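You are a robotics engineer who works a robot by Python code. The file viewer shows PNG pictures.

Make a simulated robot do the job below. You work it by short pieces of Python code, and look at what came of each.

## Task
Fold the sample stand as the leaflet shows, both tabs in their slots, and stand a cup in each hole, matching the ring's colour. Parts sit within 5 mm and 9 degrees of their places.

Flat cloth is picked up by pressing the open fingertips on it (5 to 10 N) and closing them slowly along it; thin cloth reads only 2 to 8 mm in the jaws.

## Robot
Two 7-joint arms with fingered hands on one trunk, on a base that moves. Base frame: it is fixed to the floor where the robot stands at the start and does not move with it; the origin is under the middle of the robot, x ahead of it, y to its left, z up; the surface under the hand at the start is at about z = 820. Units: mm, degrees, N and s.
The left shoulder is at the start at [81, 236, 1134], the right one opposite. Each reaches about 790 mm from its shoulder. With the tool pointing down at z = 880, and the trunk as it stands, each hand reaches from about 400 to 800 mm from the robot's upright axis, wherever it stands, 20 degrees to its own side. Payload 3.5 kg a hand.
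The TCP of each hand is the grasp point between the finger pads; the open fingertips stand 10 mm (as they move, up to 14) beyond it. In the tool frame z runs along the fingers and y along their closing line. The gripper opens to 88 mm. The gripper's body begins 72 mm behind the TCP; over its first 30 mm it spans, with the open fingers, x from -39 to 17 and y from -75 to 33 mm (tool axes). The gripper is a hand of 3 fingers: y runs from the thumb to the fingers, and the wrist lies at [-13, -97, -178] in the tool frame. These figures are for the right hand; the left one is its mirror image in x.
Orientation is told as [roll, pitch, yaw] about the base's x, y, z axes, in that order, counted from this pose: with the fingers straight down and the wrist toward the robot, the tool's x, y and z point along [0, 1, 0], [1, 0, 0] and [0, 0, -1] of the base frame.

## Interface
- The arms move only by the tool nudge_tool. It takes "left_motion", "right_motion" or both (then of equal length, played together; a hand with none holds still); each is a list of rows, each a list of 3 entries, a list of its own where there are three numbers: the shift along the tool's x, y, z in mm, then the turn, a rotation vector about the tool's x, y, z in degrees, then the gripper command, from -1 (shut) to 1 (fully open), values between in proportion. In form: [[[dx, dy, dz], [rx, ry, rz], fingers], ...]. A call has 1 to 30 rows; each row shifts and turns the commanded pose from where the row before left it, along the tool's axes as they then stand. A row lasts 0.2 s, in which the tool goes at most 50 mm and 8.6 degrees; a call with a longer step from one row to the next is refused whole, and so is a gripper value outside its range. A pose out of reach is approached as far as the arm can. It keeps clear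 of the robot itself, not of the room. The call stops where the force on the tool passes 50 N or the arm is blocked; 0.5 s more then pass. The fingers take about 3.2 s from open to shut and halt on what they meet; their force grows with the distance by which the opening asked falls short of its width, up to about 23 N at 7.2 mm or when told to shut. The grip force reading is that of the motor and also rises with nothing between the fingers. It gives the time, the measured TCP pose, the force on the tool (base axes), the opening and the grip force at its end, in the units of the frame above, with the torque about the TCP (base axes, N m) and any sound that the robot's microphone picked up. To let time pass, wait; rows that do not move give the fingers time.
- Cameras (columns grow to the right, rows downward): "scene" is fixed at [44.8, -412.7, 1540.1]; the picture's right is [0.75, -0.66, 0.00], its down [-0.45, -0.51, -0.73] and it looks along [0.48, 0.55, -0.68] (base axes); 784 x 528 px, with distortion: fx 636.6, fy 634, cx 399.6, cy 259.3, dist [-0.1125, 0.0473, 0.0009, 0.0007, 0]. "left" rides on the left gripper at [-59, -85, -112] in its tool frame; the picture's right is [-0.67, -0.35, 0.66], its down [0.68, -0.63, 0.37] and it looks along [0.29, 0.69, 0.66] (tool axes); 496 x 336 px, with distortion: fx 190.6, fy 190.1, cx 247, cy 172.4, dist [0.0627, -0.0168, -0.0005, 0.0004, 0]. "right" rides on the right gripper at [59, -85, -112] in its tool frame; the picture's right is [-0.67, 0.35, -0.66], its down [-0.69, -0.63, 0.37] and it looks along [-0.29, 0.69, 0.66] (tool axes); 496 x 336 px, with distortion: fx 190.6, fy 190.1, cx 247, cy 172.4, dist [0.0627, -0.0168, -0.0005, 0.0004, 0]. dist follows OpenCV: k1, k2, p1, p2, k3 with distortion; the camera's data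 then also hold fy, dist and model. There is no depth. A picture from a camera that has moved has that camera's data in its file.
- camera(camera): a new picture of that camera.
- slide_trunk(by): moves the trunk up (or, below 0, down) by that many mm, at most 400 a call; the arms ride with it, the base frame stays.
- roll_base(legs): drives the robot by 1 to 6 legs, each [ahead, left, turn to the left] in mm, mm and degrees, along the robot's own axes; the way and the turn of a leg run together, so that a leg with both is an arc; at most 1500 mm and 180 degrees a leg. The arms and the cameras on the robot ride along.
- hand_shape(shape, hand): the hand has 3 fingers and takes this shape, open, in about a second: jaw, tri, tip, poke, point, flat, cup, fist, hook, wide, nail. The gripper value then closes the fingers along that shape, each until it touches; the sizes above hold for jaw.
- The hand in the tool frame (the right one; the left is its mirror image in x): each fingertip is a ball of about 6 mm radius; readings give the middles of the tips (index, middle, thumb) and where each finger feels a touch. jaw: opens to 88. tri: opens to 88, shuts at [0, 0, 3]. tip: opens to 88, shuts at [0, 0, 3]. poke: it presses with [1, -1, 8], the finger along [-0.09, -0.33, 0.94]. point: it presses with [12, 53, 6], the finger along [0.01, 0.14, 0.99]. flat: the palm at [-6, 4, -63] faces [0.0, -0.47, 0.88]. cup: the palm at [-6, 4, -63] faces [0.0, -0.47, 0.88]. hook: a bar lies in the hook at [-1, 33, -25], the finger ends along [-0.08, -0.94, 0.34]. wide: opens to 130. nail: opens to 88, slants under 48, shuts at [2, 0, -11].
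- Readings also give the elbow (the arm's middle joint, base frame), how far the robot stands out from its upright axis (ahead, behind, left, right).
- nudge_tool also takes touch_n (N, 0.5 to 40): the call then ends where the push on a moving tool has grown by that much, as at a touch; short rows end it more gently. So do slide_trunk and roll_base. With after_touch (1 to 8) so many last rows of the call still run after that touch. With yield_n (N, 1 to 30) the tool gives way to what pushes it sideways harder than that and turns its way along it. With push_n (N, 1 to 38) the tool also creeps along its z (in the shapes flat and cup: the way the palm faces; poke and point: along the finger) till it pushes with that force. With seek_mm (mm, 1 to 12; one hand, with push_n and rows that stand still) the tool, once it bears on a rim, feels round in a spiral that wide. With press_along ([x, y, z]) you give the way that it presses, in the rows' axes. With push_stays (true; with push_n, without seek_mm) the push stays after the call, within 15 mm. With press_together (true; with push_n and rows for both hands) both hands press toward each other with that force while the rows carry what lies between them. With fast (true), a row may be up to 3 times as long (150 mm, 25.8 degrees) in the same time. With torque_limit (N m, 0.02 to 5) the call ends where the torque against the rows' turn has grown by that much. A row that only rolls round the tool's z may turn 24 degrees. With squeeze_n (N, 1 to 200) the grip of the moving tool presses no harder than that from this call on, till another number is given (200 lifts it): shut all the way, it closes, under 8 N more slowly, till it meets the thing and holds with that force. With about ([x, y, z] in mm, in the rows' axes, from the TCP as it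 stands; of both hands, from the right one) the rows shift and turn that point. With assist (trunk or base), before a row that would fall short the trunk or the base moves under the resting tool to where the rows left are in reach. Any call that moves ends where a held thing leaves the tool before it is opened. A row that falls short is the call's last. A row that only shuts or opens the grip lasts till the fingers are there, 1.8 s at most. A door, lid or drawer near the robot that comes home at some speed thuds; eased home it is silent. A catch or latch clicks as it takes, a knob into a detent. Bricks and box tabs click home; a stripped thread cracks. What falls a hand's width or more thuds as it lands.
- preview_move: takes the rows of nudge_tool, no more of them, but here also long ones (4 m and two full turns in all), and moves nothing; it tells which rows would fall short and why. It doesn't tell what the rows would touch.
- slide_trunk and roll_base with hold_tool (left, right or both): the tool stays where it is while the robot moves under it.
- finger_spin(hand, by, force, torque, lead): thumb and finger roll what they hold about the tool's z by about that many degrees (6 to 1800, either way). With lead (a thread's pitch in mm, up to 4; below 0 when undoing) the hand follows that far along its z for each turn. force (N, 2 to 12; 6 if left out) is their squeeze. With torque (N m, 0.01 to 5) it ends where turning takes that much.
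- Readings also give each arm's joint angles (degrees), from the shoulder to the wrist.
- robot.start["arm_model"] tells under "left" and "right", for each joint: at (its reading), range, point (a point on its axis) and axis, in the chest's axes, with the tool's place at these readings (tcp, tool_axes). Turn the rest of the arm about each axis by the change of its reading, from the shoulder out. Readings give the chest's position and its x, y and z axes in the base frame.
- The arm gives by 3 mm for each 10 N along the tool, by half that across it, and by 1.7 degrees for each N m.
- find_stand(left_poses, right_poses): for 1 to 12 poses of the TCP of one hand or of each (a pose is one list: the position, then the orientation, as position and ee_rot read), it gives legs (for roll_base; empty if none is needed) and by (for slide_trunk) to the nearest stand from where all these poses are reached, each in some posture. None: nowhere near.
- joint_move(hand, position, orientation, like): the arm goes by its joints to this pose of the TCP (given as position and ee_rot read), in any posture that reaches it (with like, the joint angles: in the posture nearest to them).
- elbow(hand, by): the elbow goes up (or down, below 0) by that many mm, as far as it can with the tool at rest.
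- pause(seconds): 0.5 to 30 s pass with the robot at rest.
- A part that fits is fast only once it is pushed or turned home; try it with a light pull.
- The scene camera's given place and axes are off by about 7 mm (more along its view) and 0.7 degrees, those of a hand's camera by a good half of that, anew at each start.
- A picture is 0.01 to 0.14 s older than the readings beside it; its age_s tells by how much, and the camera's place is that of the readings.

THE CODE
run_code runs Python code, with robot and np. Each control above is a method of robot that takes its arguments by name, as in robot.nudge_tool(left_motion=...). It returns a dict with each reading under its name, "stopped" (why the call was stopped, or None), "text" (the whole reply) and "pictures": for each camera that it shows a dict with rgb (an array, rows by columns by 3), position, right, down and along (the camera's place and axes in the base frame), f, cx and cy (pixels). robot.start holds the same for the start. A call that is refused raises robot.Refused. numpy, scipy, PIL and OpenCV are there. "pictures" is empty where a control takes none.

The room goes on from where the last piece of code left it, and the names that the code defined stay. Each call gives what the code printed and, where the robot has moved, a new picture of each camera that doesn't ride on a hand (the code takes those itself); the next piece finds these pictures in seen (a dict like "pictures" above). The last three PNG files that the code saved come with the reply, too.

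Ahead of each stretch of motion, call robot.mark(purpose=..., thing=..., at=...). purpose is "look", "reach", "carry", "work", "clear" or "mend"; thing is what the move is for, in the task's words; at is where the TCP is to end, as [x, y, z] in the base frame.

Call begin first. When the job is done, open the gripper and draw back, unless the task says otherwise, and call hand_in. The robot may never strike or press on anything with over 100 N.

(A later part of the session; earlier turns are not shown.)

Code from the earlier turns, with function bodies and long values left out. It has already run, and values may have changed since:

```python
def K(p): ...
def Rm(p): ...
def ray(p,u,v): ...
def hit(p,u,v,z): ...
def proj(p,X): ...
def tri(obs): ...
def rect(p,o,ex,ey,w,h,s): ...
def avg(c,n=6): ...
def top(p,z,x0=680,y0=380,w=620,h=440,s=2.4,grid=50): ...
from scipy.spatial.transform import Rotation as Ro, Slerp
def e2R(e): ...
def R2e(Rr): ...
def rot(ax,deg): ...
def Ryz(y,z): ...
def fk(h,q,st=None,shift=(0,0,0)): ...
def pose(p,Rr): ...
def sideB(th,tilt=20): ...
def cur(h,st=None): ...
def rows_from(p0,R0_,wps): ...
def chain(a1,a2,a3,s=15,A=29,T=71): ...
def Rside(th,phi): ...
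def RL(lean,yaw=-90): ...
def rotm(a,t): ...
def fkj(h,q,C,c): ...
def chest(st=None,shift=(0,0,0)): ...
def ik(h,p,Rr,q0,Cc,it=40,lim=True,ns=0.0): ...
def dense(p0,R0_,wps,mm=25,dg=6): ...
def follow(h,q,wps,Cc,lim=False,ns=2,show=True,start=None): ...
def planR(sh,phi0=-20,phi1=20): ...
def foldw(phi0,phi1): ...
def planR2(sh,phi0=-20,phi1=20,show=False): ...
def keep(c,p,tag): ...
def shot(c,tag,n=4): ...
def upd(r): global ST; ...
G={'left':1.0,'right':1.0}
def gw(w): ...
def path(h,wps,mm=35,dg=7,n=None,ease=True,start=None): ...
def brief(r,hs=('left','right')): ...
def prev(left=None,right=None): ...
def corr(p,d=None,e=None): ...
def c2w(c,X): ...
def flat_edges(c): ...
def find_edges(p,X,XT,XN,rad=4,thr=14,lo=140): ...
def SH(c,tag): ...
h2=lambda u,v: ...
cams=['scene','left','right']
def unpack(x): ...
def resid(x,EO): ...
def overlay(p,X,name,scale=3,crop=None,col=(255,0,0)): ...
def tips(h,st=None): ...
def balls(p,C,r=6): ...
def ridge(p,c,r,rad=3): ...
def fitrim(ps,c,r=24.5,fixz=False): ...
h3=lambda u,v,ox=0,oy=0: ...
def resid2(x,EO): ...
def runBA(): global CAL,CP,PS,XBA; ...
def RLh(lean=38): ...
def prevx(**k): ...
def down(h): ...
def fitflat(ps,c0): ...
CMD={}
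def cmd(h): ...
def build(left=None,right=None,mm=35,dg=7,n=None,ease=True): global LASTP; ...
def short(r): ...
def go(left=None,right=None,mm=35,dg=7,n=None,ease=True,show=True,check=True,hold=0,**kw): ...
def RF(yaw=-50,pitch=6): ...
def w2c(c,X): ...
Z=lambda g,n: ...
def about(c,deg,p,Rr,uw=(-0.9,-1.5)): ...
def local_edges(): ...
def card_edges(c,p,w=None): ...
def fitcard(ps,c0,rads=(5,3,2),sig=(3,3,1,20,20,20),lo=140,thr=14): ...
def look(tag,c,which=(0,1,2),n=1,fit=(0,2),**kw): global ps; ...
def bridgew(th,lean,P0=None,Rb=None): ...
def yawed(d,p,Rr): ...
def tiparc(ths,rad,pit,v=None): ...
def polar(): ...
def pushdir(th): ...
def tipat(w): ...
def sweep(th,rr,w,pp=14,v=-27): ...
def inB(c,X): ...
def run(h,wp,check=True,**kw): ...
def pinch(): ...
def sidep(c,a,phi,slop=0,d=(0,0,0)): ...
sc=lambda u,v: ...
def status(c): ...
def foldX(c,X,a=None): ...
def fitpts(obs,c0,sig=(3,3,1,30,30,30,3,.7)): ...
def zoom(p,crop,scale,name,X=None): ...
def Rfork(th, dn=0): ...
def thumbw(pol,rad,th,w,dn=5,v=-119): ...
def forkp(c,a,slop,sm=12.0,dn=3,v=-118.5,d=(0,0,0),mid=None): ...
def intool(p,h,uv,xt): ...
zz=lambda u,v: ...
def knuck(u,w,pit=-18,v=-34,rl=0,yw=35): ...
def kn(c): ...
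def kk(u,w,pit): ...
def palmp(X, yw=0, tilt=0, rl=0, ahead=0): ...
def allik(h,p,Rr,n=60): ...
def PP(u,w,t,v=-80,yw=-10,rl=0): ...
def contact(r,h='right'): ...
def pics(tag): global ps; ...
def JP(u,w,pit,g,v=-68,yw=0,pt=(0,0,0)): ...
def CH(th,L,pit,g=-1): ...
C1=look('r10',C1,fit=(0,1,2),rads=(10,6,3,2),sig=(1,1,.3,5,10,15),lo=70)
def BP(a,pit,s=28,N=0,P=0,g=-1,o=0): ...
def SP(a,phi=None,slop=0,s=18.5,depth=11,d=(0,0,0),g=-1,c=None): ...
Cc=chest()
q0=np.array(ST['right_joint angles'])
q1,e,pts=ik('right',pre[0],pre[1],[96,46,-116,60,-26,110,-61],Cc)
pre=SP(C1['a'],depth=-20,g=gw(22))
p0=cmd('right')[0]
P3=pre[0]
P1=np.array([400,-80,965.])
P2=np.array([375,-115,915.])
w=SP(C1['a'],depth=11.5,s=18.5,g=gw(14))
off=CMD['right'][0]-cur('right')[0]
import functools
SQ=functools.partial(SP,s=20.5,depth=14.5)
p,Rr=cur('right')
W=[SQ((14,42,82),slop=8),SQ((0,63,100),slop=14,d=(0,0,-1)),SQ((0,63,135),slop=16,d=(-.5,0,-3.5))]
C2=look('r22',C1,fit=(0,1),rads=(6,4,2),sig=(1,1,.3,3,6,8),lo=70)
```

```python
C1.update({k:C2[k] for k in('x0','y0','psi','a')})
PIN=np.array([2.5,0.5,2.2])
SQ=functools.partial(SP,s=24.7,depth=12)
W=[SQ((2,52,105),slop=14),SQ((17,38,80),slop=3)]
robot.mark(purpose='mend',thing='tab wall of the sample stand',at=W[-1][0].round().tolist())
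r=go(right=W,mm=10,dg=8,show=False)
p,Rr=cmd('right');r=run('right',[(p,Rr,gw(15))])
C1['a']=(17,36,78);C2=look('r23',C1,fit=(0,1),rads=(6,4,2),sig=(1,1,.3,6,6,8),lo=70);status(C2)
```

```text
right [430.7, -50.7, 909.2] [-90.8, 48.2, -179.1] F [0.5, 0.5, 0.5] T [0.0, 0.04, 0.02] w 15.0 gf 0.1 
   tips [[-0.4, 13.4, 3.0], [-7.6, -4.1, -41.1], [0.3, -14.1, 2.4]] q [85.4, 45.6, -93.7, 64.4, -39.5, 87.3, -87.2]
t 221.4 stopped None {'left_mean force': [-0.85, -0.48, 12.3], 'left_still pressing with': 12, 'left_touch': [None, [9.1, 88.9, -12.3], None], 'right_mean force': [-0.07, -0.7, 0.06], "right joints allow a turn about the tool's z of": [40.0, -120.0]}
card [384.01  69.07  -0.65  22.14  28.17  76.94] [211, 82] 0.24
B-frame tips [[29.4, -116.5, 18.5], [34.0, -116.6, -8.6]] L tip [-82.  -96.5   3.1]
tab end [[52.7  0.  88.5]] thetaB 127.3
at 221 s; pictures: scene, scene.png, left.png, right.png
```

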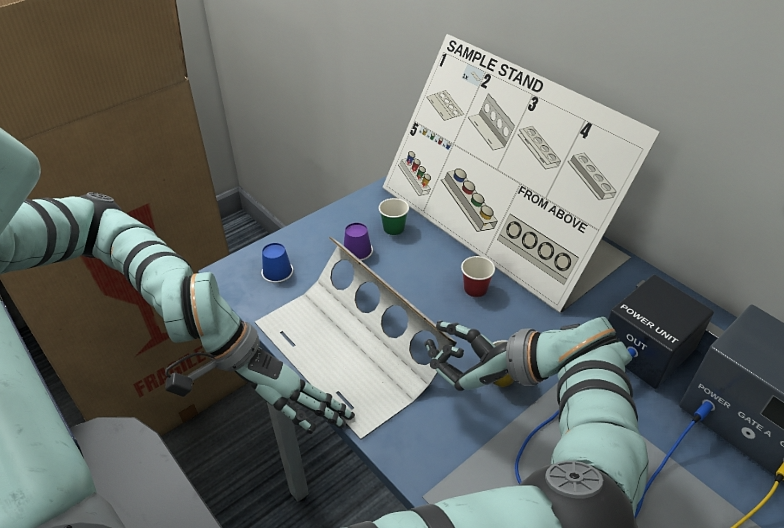

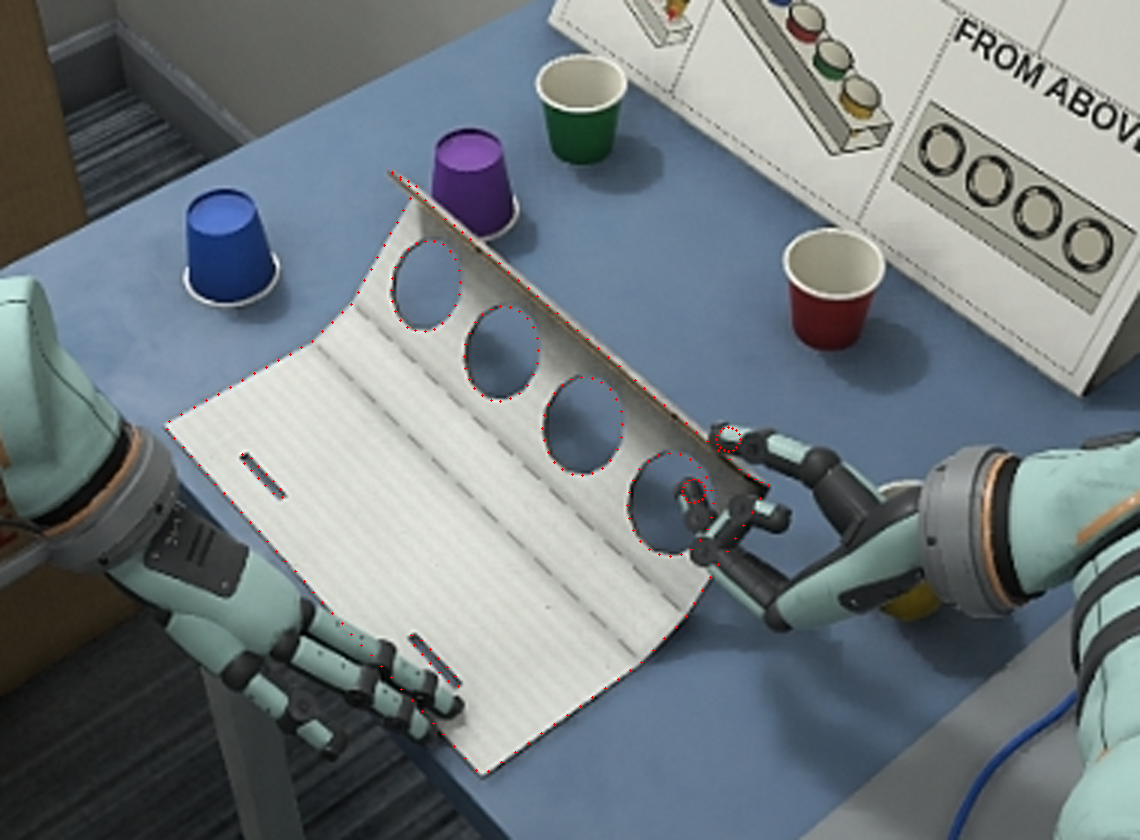

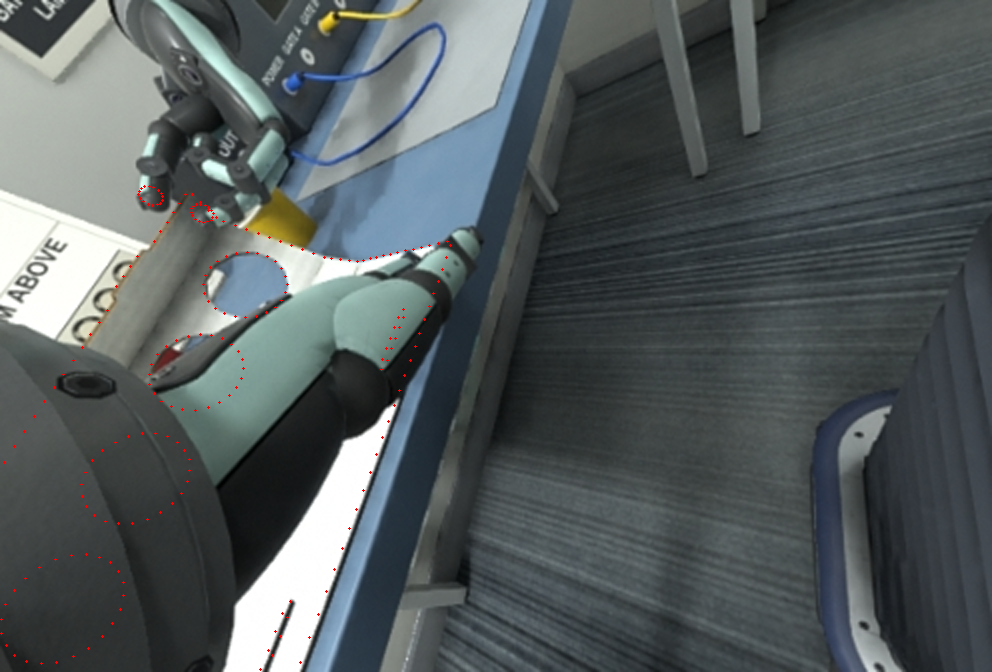

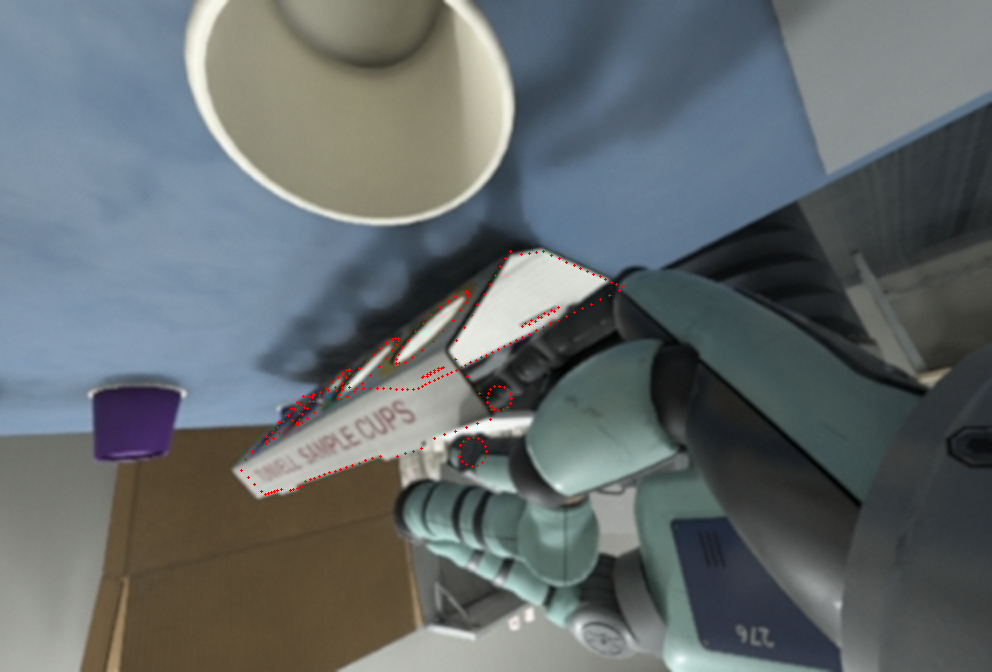

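```python
C1.update({k:C2[k] for k in('x0','y0','psi','a')})
off=CMD['right'][0]-cur('right')[0];print(off);PIN=np.array([0.3,0,2.6])
SQ=functools.partial(SP,s=14.5,depth=12)
w0=SQ(C1['a'],phi=1,g=gw(15),s=27);w=SQ(C1['a'],phi=2,g=gw(15))
r=go(right=[w0,w],mm=7,show=False)
r=run('right',[(w[0],w[1],-1)]*3,squeeze_n=20)
C2=look('r24',C1,fit=(0,1),which=(0,),rads=(4,2),sig=(.5,.5,.2,3,3,3),lo=70);status(C2)
```

```text
[ 0.55797496 -0.10478362 -2.51083396]
right [444.1, -52.3, 896.6] [-91.6, 37.4, 179.6] F [0.7, 1.3, 1.4] T [0.0, 0.0, -0.03] w 1.5 gf 19.8 
   tips [[0.9, 2.6, 1.4], [-7.4, -3.3, -47.6], [0.0, -5.7, 1.9]] q [83.8, 37.9, -95.0, 48.8, -41.0, 103.4, -90.0]
t 224.9 stopped None {'left_mean force': [-0.78, -0.51, 11.86], 'left_still pressing with': 12, 'left_touch': [None, [8.7, 89.9, -13.2], None], 'right_mean force': [0.3, 0.36, 0.36], 'right_touch': [[0.2, 0.2, 0.8], None, [0.1, -2.7, 2.2]], "right joints allow a turn about the tool's z of": [20.0, -140.0]}
card [384.98  68.28  -1.11  21.37  29.91  78.68] [215, 83] 0.14
B-frame tips [[11.9, -118.0, 3.9], [12.5, -117.5, -4.5]] L tip [-82.5 -95.    2.9]
tab end [[50.8 -0.  88. ]] thetaB 130.0
at 225 s; pictures: scene, scene.png
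```

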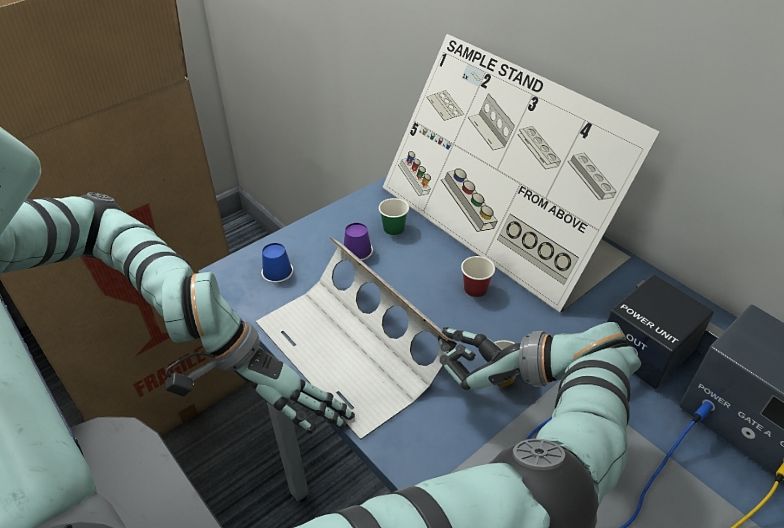

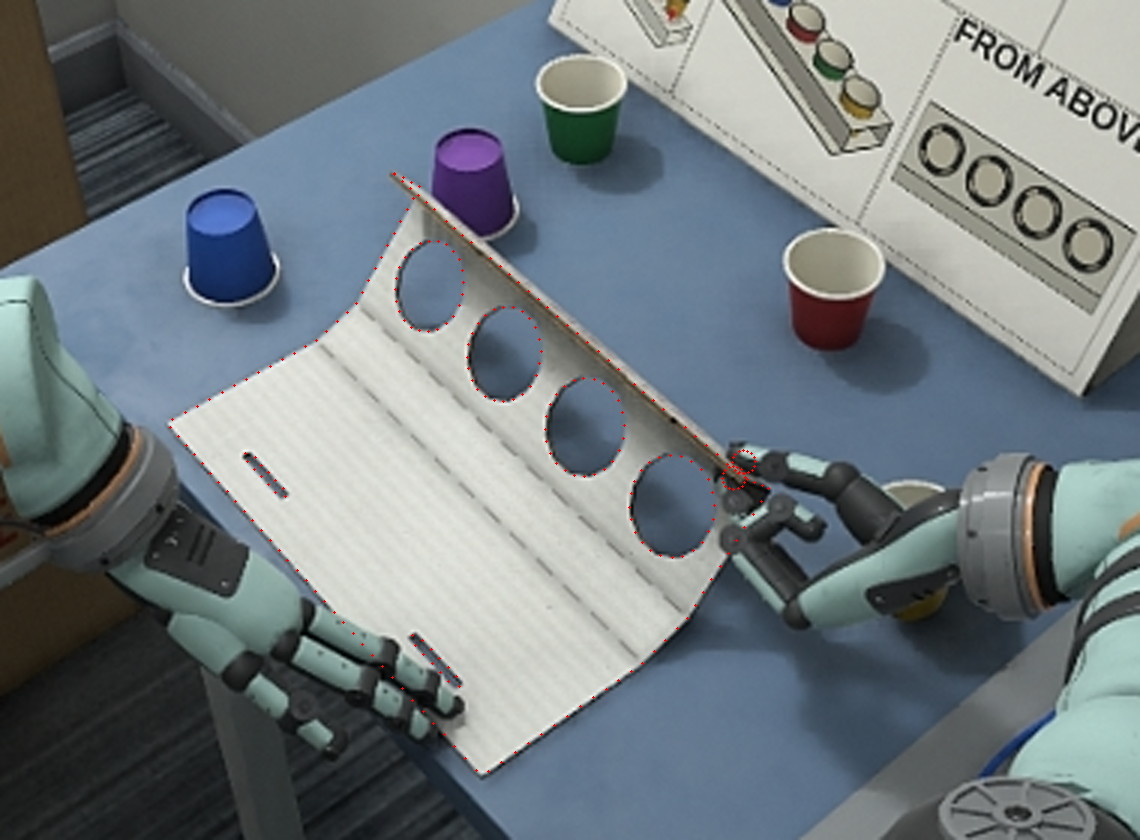

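```python
C1.update({k:C2[k] for k in('x0','y0','psi','a')})
off=CMD['right'][0]-cur('right')[0];print(off);PIN=np.array([0.45,-1.7,1.65])
SQ=functools.partial(SP,s=12.3,depth=12.3)
p,Rr=cur('right');print(p,SQ(C1['a'],phi=2)[0]-off)
W=[SQ((36,32,80),phi=4),SQ((52,36,80),phi=6,slop=1),SQ((68,41,81),phi=8,slop=2),SQ((84,47,83),phi=11,slop=4),SQ((96,56,86),phi=14,slop=7),SQ((90,71,92),phi=17,slop=12),SQ((86,81,96),phi=19,slop=15)]
robot.mark(purpose='work',thing='tab wall of the sample stand',at=SQ((90,90,90),phi=19)[0].round().tolist())
r=go(right=W,mm=12,dg=7.5,hold=1)
C1['a']=(86,81,96);C2=look('r25',C1,fit=(0,1),rads=(6,4,2),sig=(1,1,.5,6,6,6),lo=70);status(C2)
```

```text
[ 1.4582664  -0.04689709 -0.12072033]
[444.1 -52.3 896.6] [443.69729177 -52.24086454 896.31237087]
right [314.2, -50.5, 854.3] [71.3, -7.7, -1.4] F [-1.6, -0.1, -0.7] T [0.25, 0.16, -0.04] w 0.1 gf 20.0 
   tips [[1.2, 2.9, 3.2], [-7.0, -2.1, -49.7], [1.0, -6.0, 2.2]] q [83.8, 55.2, -125.4, 121.6, -43.5, -68.0, -130.9]
t 230.5 stopped None {'left_still pressing with': 12, 'left_touch': [None, [9.4, 89.2, -13.1], None], 'right_touch': [[1.0, 1.9, 2.4], None, [2.3, -2.0, 2.9]], "right joints allow a turn about the tool's z of": [360.0, -160.0]}
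card [387.06  70.91  -1.85  82.59  80.56  88.01] [189, 57] 0.74
B-frame tips [[15.6, -120.3, 4.4], [19.4, -121.3, -3.6]] L tip [ -81.8 -100.2    4.1]
tab end [[-75.1   0.   18.8]] thetaB 251.2
at 231 s; pictures: scene, scene.png, left.png, right.png
```

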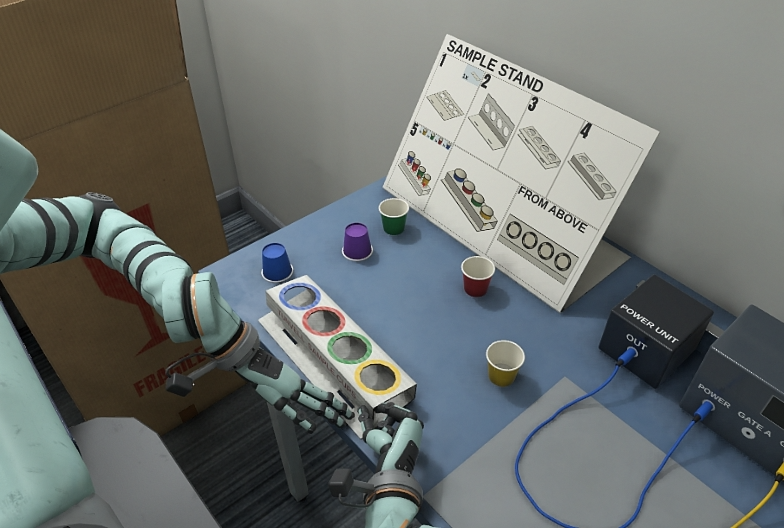

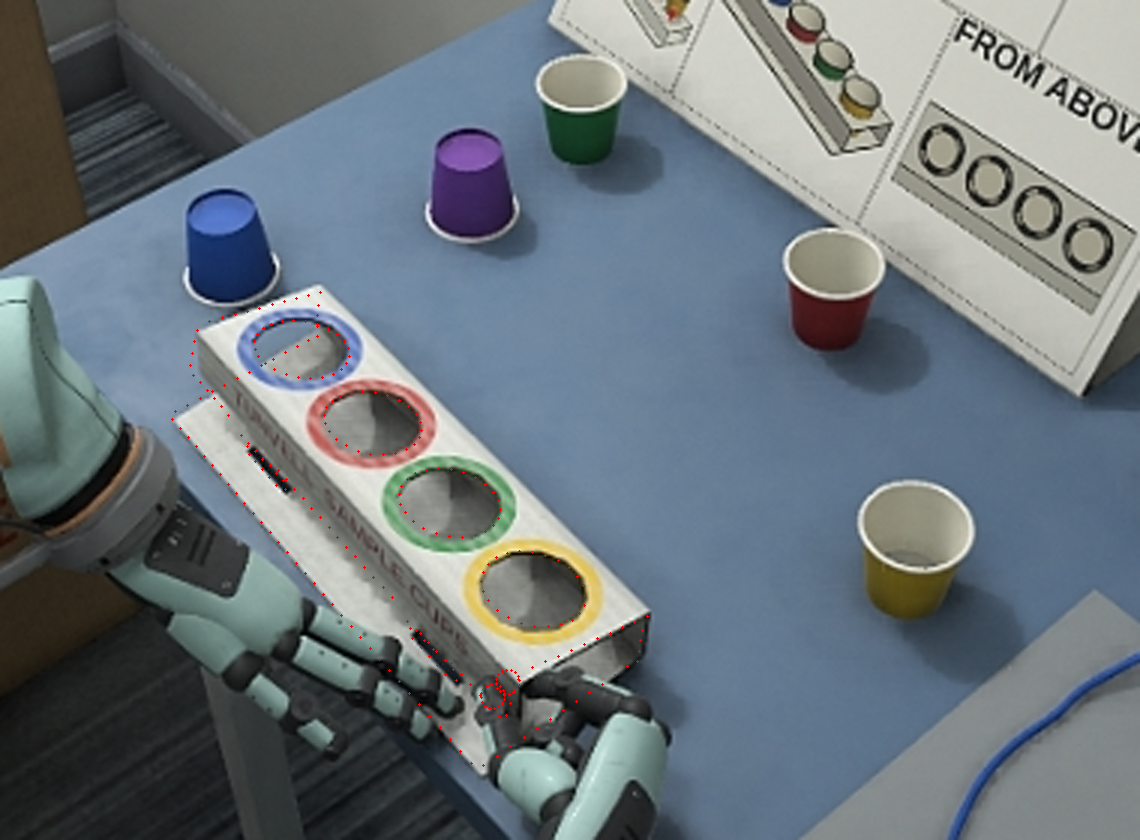

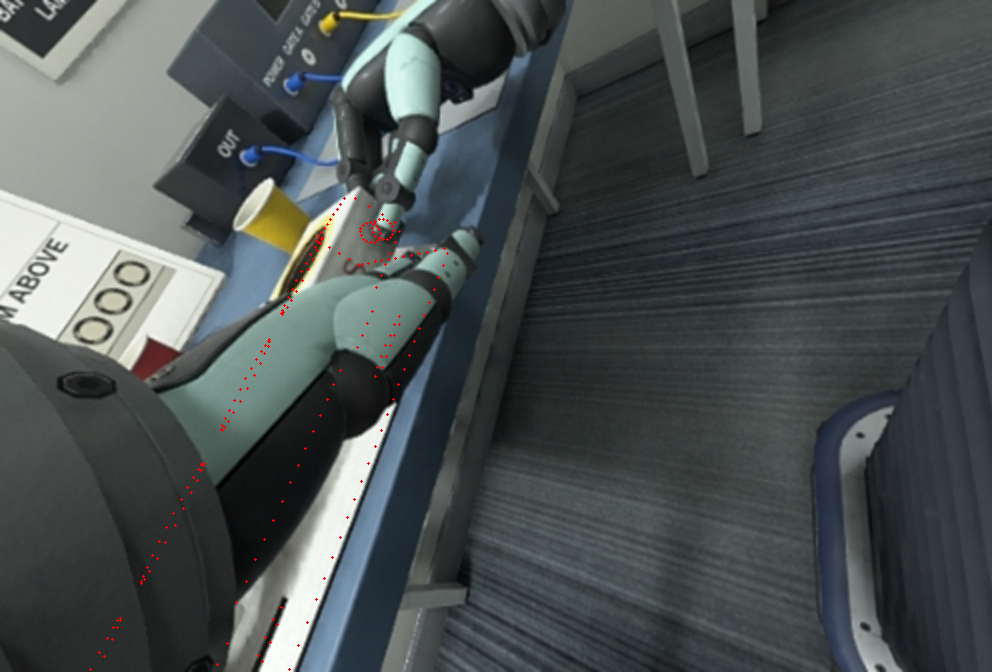

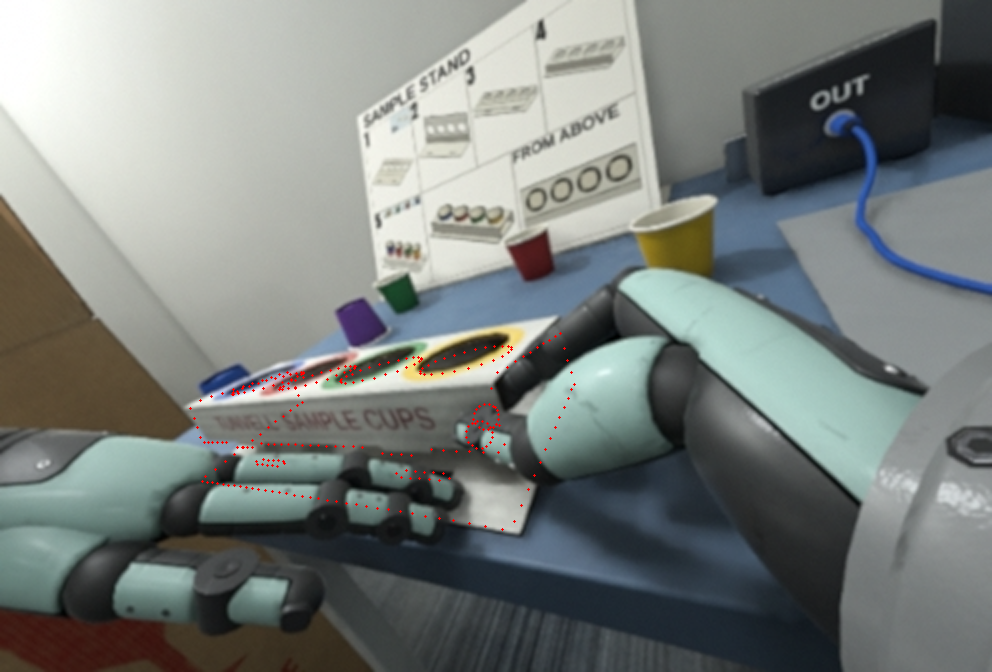

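```python
ps=[corr(shot(cn,'r26',4)) for cn in cams]
za=zoom(ps[0],(250,265,370,375),9,'a.png');zb=zoom(ps[0],(320,345,440,455),9,'b.png');zc=zoom(ps[2],(80,140,310,280),5,'c.png')
```

```text
at 231 s; pictures: a.png, b.png, c.png
```

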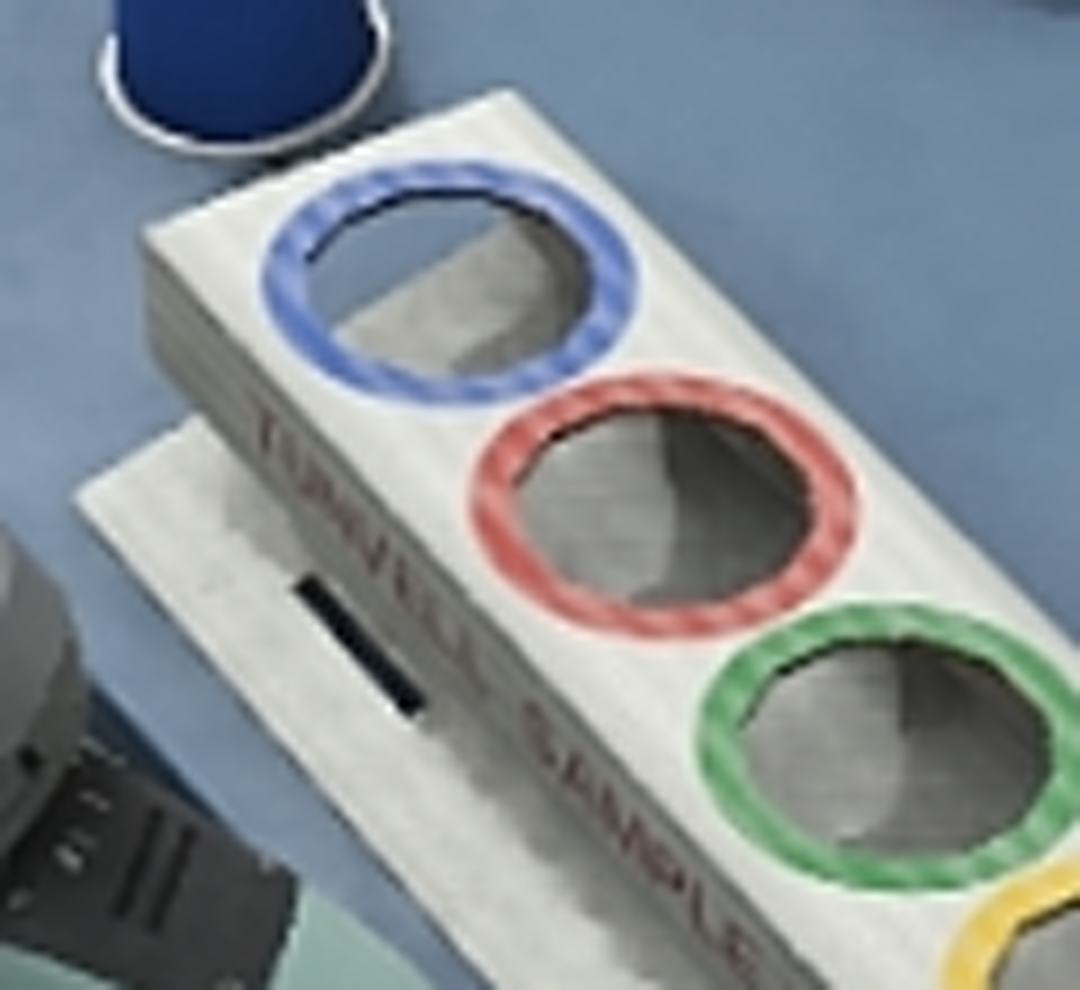

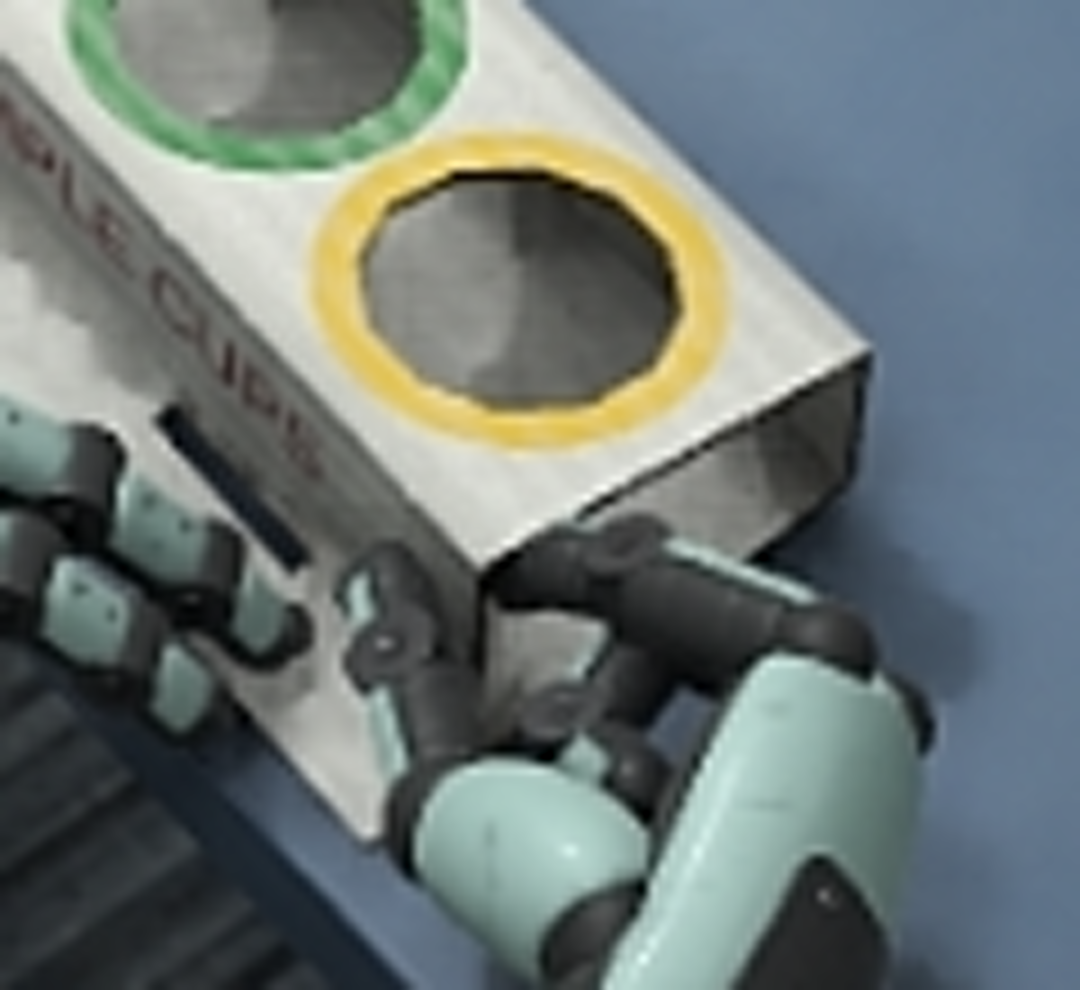

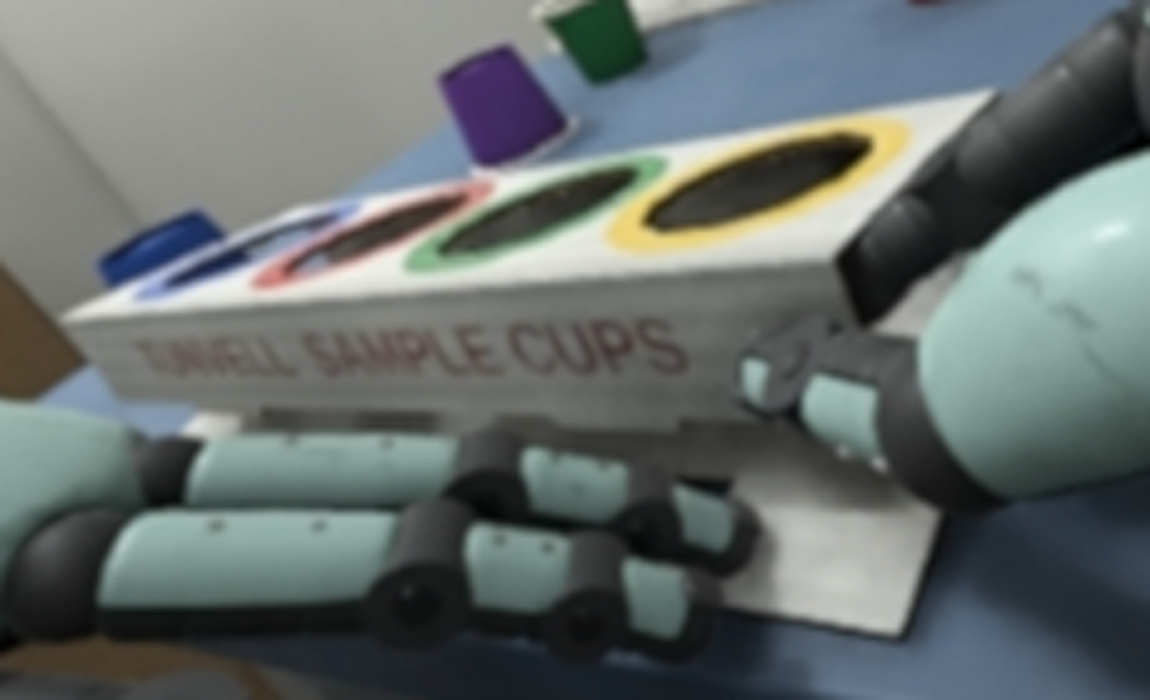

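```python
obs=[(ps[0],X,za(*uv)) for X,uv in (([28.01,130,-3],(510,87)),([99.09,130,-3],(140,233)),([126.7,130,-3],(148,345)),([-91.3,130,0],(73,497)),([-73.2,87.7,0],(292,587)),([-73.2,52.2,0],(410,720)))]
obs+=[(ps[0],X,zb(*uv)) for X,uv in (([28.01,-130,-3],(870,348)),([99.09,-130,-3],(478,572)),([-2.4,-130,0],(845,478)),([-91.3,-130,0],(368,845)),([-73.2,-52.2,0],(152,422)),([-73.2,-87.7,0],(292,575)))]
obs+=[(ps[2],X,zc(*uv)) for X,uv in (([99.09,-130,-3],(835,260)),([28.01,-130,-3],(993,90)),([99.09,130,-3],(62,320)),([126.7,130,-3],(122,400)),([-91.3,-130,0],(900,636)),([129.7,-86,-3],(680,433)),([129.7,-54,-3],(555,429)),([-69,-87.7,0],(732,480)))]
C3=fitpts(obs,C2,sig=(3,3,1,30,30,30,10,1));status(C3)
def rel(c):
    c0={**c,'b':0,'dz':0};return w2c(c0,foldX(c0,[[129.7,0,-1.5],[99.09,0,-1.5]])).round(1)
print(rel(C3))
```

```text
pts [387.2  66.8  -2.   79.7  84.9  94.6   7.1  -0.3] [-0.4 -0.4 -0.4 -0.6 -0.5  1.4 -0.5 -0.4 -0.1 -0.2 -0.3 -0.4 -0.4  0.1 -0.4 -0.5 -0.1 -0.  -0.5  0.2 -0.2 -0.4 -0.3 -0.1 -0.6 -0.1  1.5 -0.1  0.5 -0.8 -0.1  0.3  0.1
 -0.1  0.5  0.3  0.7 -0.2  1.5 -0. ]
B-frame tips [[16.6, -116.4, 5.6], [18.2, -117.5, -3.1]] L tip [-81.7 -96.4   4.1]
tab end [[-72.5   0.   18. ]] thetaB 259.2
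[[-70.    0.   15.8]
 [-64.3  -0.   45.8]]
at 231 s; pictures: none, as the robot has not moved
```

```python
C1.update({k:C3[k] for k in('x0','y0','psi','a')})
off=CMD['right'][0]-cur('right')[0];print(off);PIN=np.array([1.1,-1.55,2.7])
SQ=functools.partial(SP,s=17.4,depth=13)
p,Rr=cur('right');bias=p+Rr@PIN-foldX(C3,[99.1+17.4,-117,-1.5])[0];print('bias',bias)
a=(84.5,88,95);print(w2c(C1,foldX(C1,[129.7,0,-1.5],a)))
r=go(right=[SQ(a,phi=19.5,slop=10,d=(bias[0],0,0))],mm=4,hold=2)
ps=[corr(shot(cn,'r27',4)) for cn in cams]
za=zoom(ps[0],(250,265,370,375),9,'a.png');zb=zoom(ps[0],(320,345,440,455),9,'b.png');zc=zoom(ps[2],(80,140,310,280),5,'c.png')
```

```text
[1.95055888 0.66608123 0.21543533]
bias [ 1.2568404   0.02089861 -0.08513664]
[[-69.95654065   0.           5.97648682]]
right [317.8, -50.9, 844.2] [71.0, -7.5, -1.9] F [-1.1, -1.6, -0.1] T [0.2, 0.1, -0.06] w 0.1 gf 20.1 
   tips [[1.2, 2.9, 3.2], [-7.0, -2.1, -49.7], [0.9, -5.3, 2.2]] q [82.4, 54.1, -125.0, 119.9, -42.9, -68.3, -131.1]
t 232.2 stopped None {'left_mean force': [0.33, -0.52, 12.71], 'left_still pressing with': 12, 'left_touch': [None, [10.0, 89.1, -12.9], None], 'right_mean force': [-0.59, -0.82, -0.8], 'right_touch': [[2.2, 0.2, 3.2], None, [0.5, -1.7, 1.7]], "right joints allow a turn about the tool's z of": [360.0, -160.0]}
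at 232 s; pictures: scene, a.png, b.png, c.png
```

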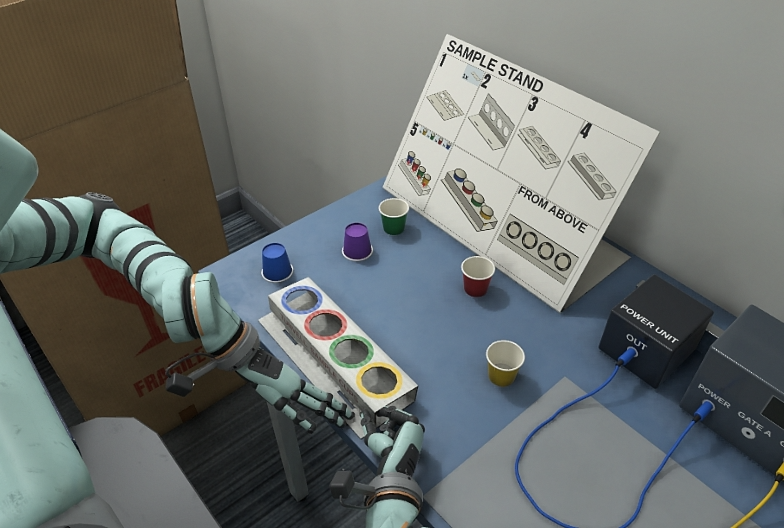

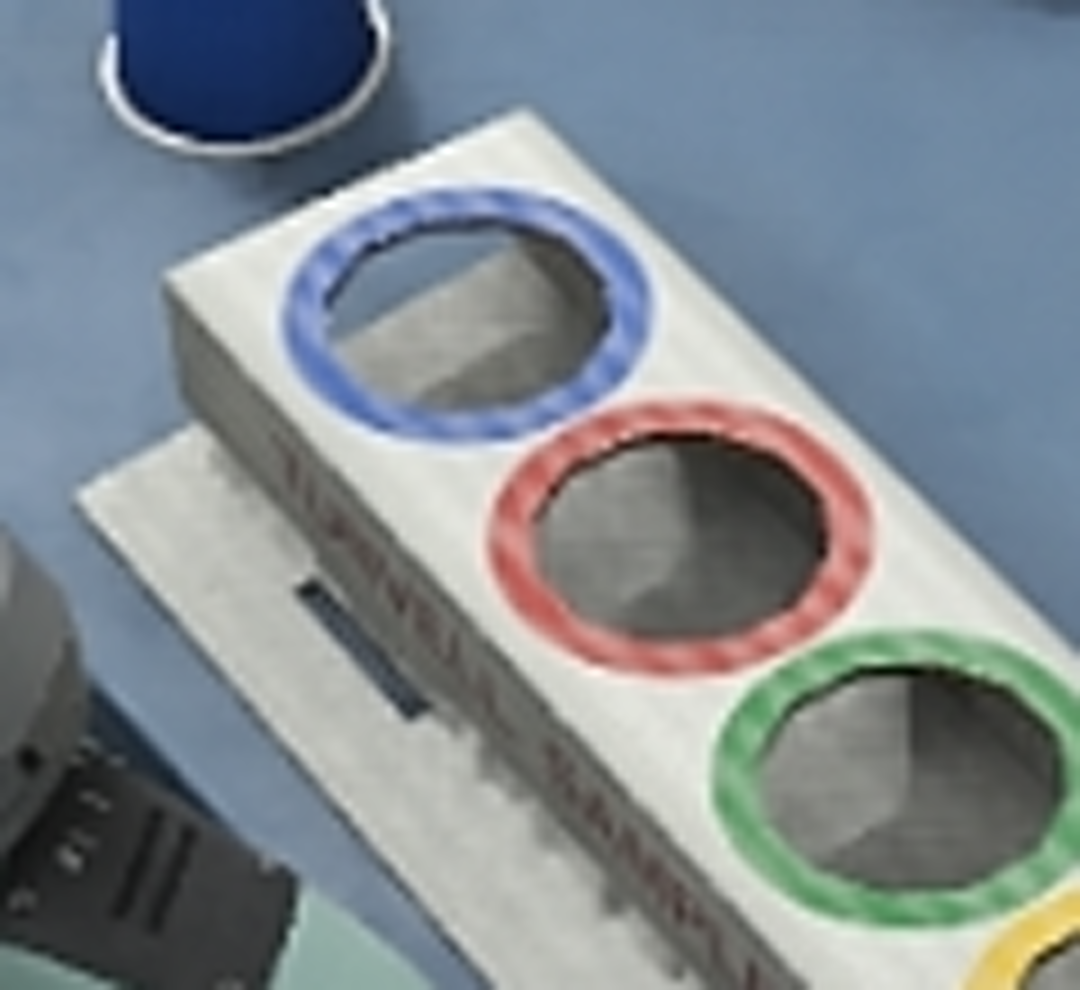

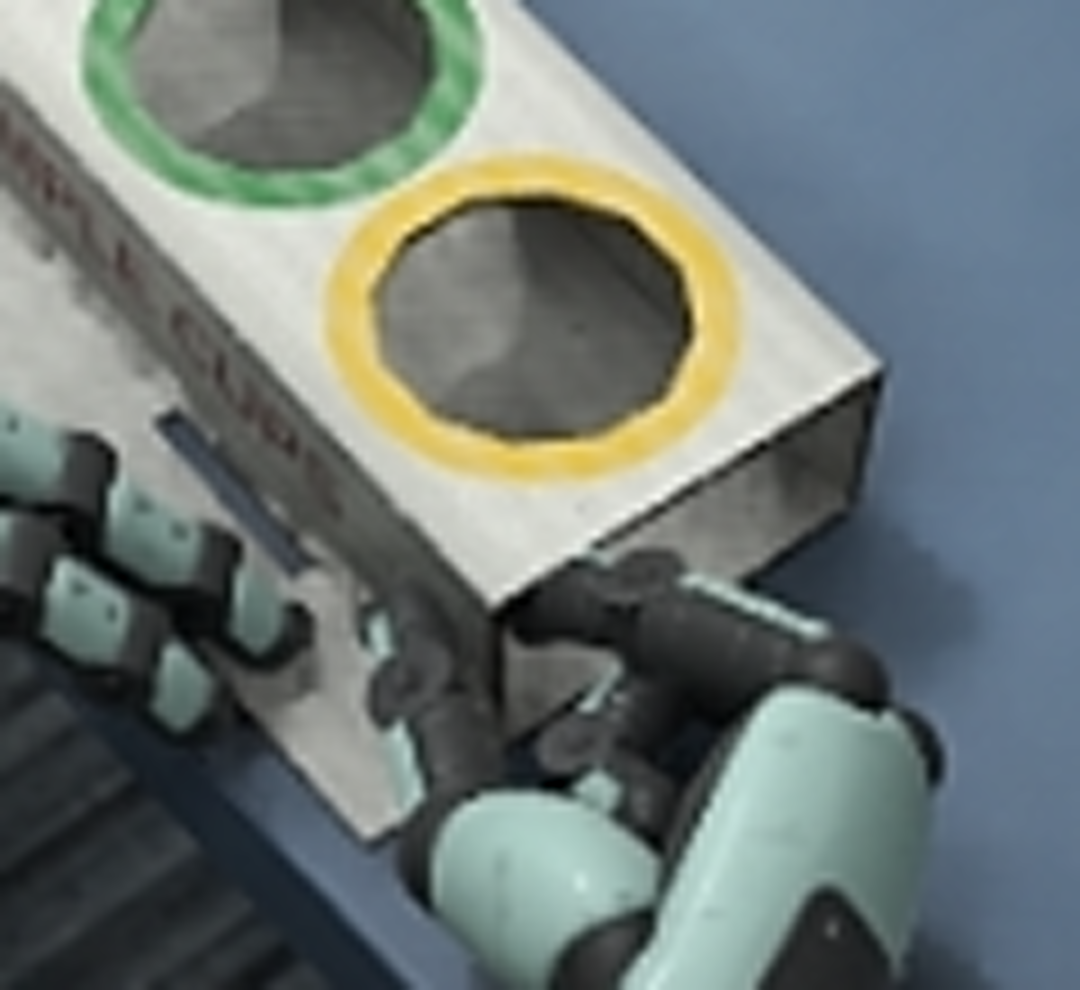

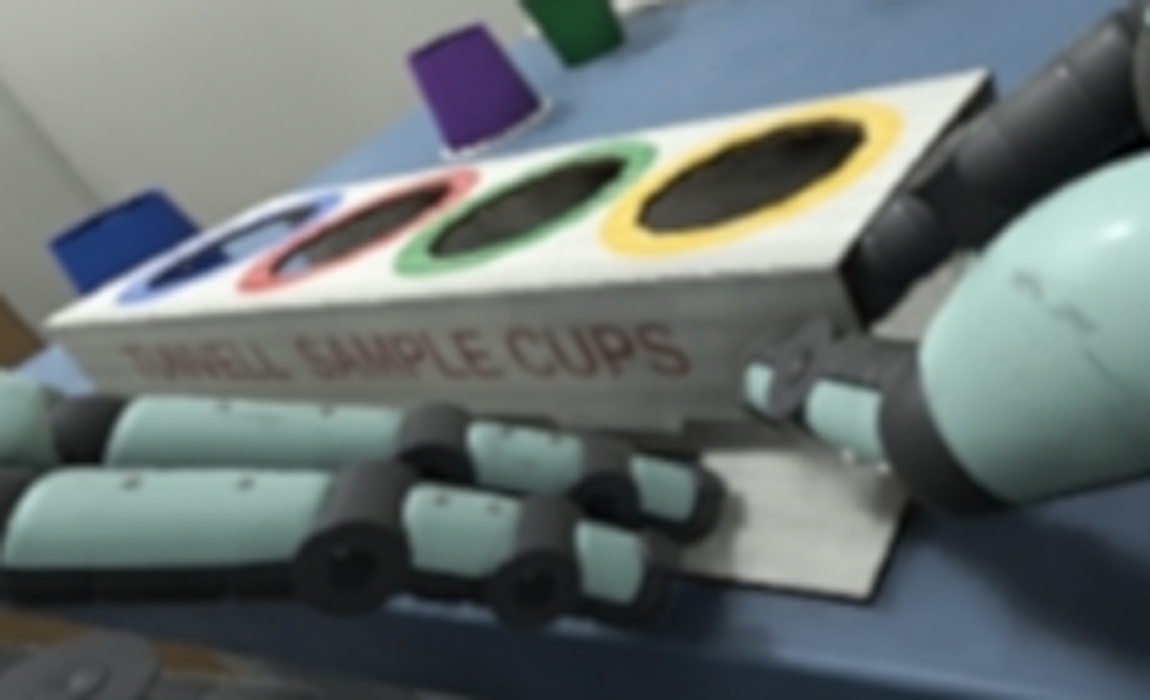

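```python
XA=([28.01,130,-3],[99.09,130,-3],[126.7,130,-3],[-91.3,130,0],[-73.2,87.7,0],[-73.2,52.2,0])
XB=([28.01,-130,-3],[99.09,-130,-3],[-2.4,-130,0],[-91.3,-130,0],[-73.2,-52.2,0],[-73.2,-87.7,0])
XC=([99.09,-130,-3],[28.01,-130,-3],[99.09,130,-3],[126.7,130,-3],[-91.3,-130,0],[129.7,-86,-3],[129.7,-54,-3],[-69,-87.7,0])
def mkobs(A,B,Cq):
    return [(p,X,z(*uv)) for p,XX,z,U in((ps[0],XA,za,A),(ps[0],XB,zb,B),(ps[2],XC,zc,Cq)) for X,uv in zip(XX,U) if uv]
obs=mkobs([(524,107),(163,277),(182,400),(74,497),(296,592),(413,722)],[(882,368),(495,610),(848,507),(368,844),(155,424),(296,577)],[(835,268),(985,68),(45,326),(105,403),(868,598),(682,433),None,(703,446)])
C3=fitpts(obs,{**C1,'a':a},sig=(3,3,1,30,30,30,10,1));status(C3);print(rel(C3))
```

```text
pts [387.1  66.3  -2.   79.9  93.3  92.9   3.   -0. ] [-0.  -0.2 -0.5 -0.3 -1.1 -0.1 -0.3 -0.3 -0.1 -0.2 -0.2 -0.  -0.1  0.1 -0.6  0.2  0.2 -0.7 -0.1  0.4 -0.1 -0.1 -0.3  0.3 -0.4 -0.4  0.8 -0.1  0.1 -0.7  0.9  0.5 -0.2
 -0.6  0.6  0.3  1.   0.8]
B-frame tips [[15.0, -116.2, 6.5], [16.2, -117.2, -1.7]] L tip [-81.5 -95.9   2.8]
tab end [[-69.  -0.   6.]] thetaB 266.1
[[-68.5  -0.    4.9]
 [-66.4  -0.   35.4]]
at 232 s; pictures: none, as the robot has not moved
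```

```python
p,Rr=cmd('right');U=rot([0,0,1],C1['psi'])
robot.mark(purpose='work',thing='tabs into their slots',at=(p+[-3,0,-11]).round().tolist())
r=go(right=[(p+U@[-1.4,0,-5.5],Rr,-1),(p+U@[-2.6,0,-9],Rr,-1),(p+U@[-3.0,0,-13],Rr,-1)],mm=1.5,touch_n=12,hold=2)
print(r['text'][-400:])
def zz(tag):
    global ps,za,zb,zc
    ps=[corr(shot(cn,tag,4)) for cn in cams]
    za=zoom(ps[0],(250,265,370,375),9,'a.png');zb=zoom(ps[0],(320,345,440,455),9,'b.png');zc=zoom(ps[2],(80,140,310,280),5,'c.png')
zz('r28')
```

```text
right [316.6, -51.0, 839.4] [71.1, -7.7, -2.2] F [1.2, -0.8, 2.4] T [0.21, 0.07, -0.08] w 0.3 gf 20.2 
   tips [[1.0, 4.1, 3.0], [-7.0, -2.1, -49.7], [0.6, -4.2, 2.3]] q [81.0, 53.5, -124.6, 119.2, -43.2, -69.2, -131.2]
t 234.4 stopped stopped in row 8 (right hand): the force on the tool changed by as much as was asked; the commanded pose now lies on the row's line, as far along as the tool got {'left_still pressing with': 12, 'left_touch': [None, [9.8, 89.1, -13.1], None], 'right_touch': [[1.6, 1.1, 3.1], None, [0.4, -1.9, 2.5]], "right joints allow a turn about the tool's z of": [360.0, -130.0], 'stopped in row 8 (right hand)': "the force on the tool changed by as much as was asked; the commanded pose now lies on the row's line, as far along as the tool got"}
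eft (down, up): [-208.0, 247.0]
robot x, y, heading: [-100.5, 0.9, -0.2]
stands out: [446.0, 238.0, 468.0, 479.0]
chest position: [-78.4, -0.7, 1130.2]
chest axes: [[0.9867, 0.0, -0.1628], [0.0001, 1.0, 0.0005], [0.1628, -0.0005, 0.9867]]
stopped in row 8 (right hand): the force on the tool changed by as much as was asked; the commanded pose now lies on the row's line, as far along as the tool got
at 234 s; pictures: scene, a.png, b.png, c.png
```

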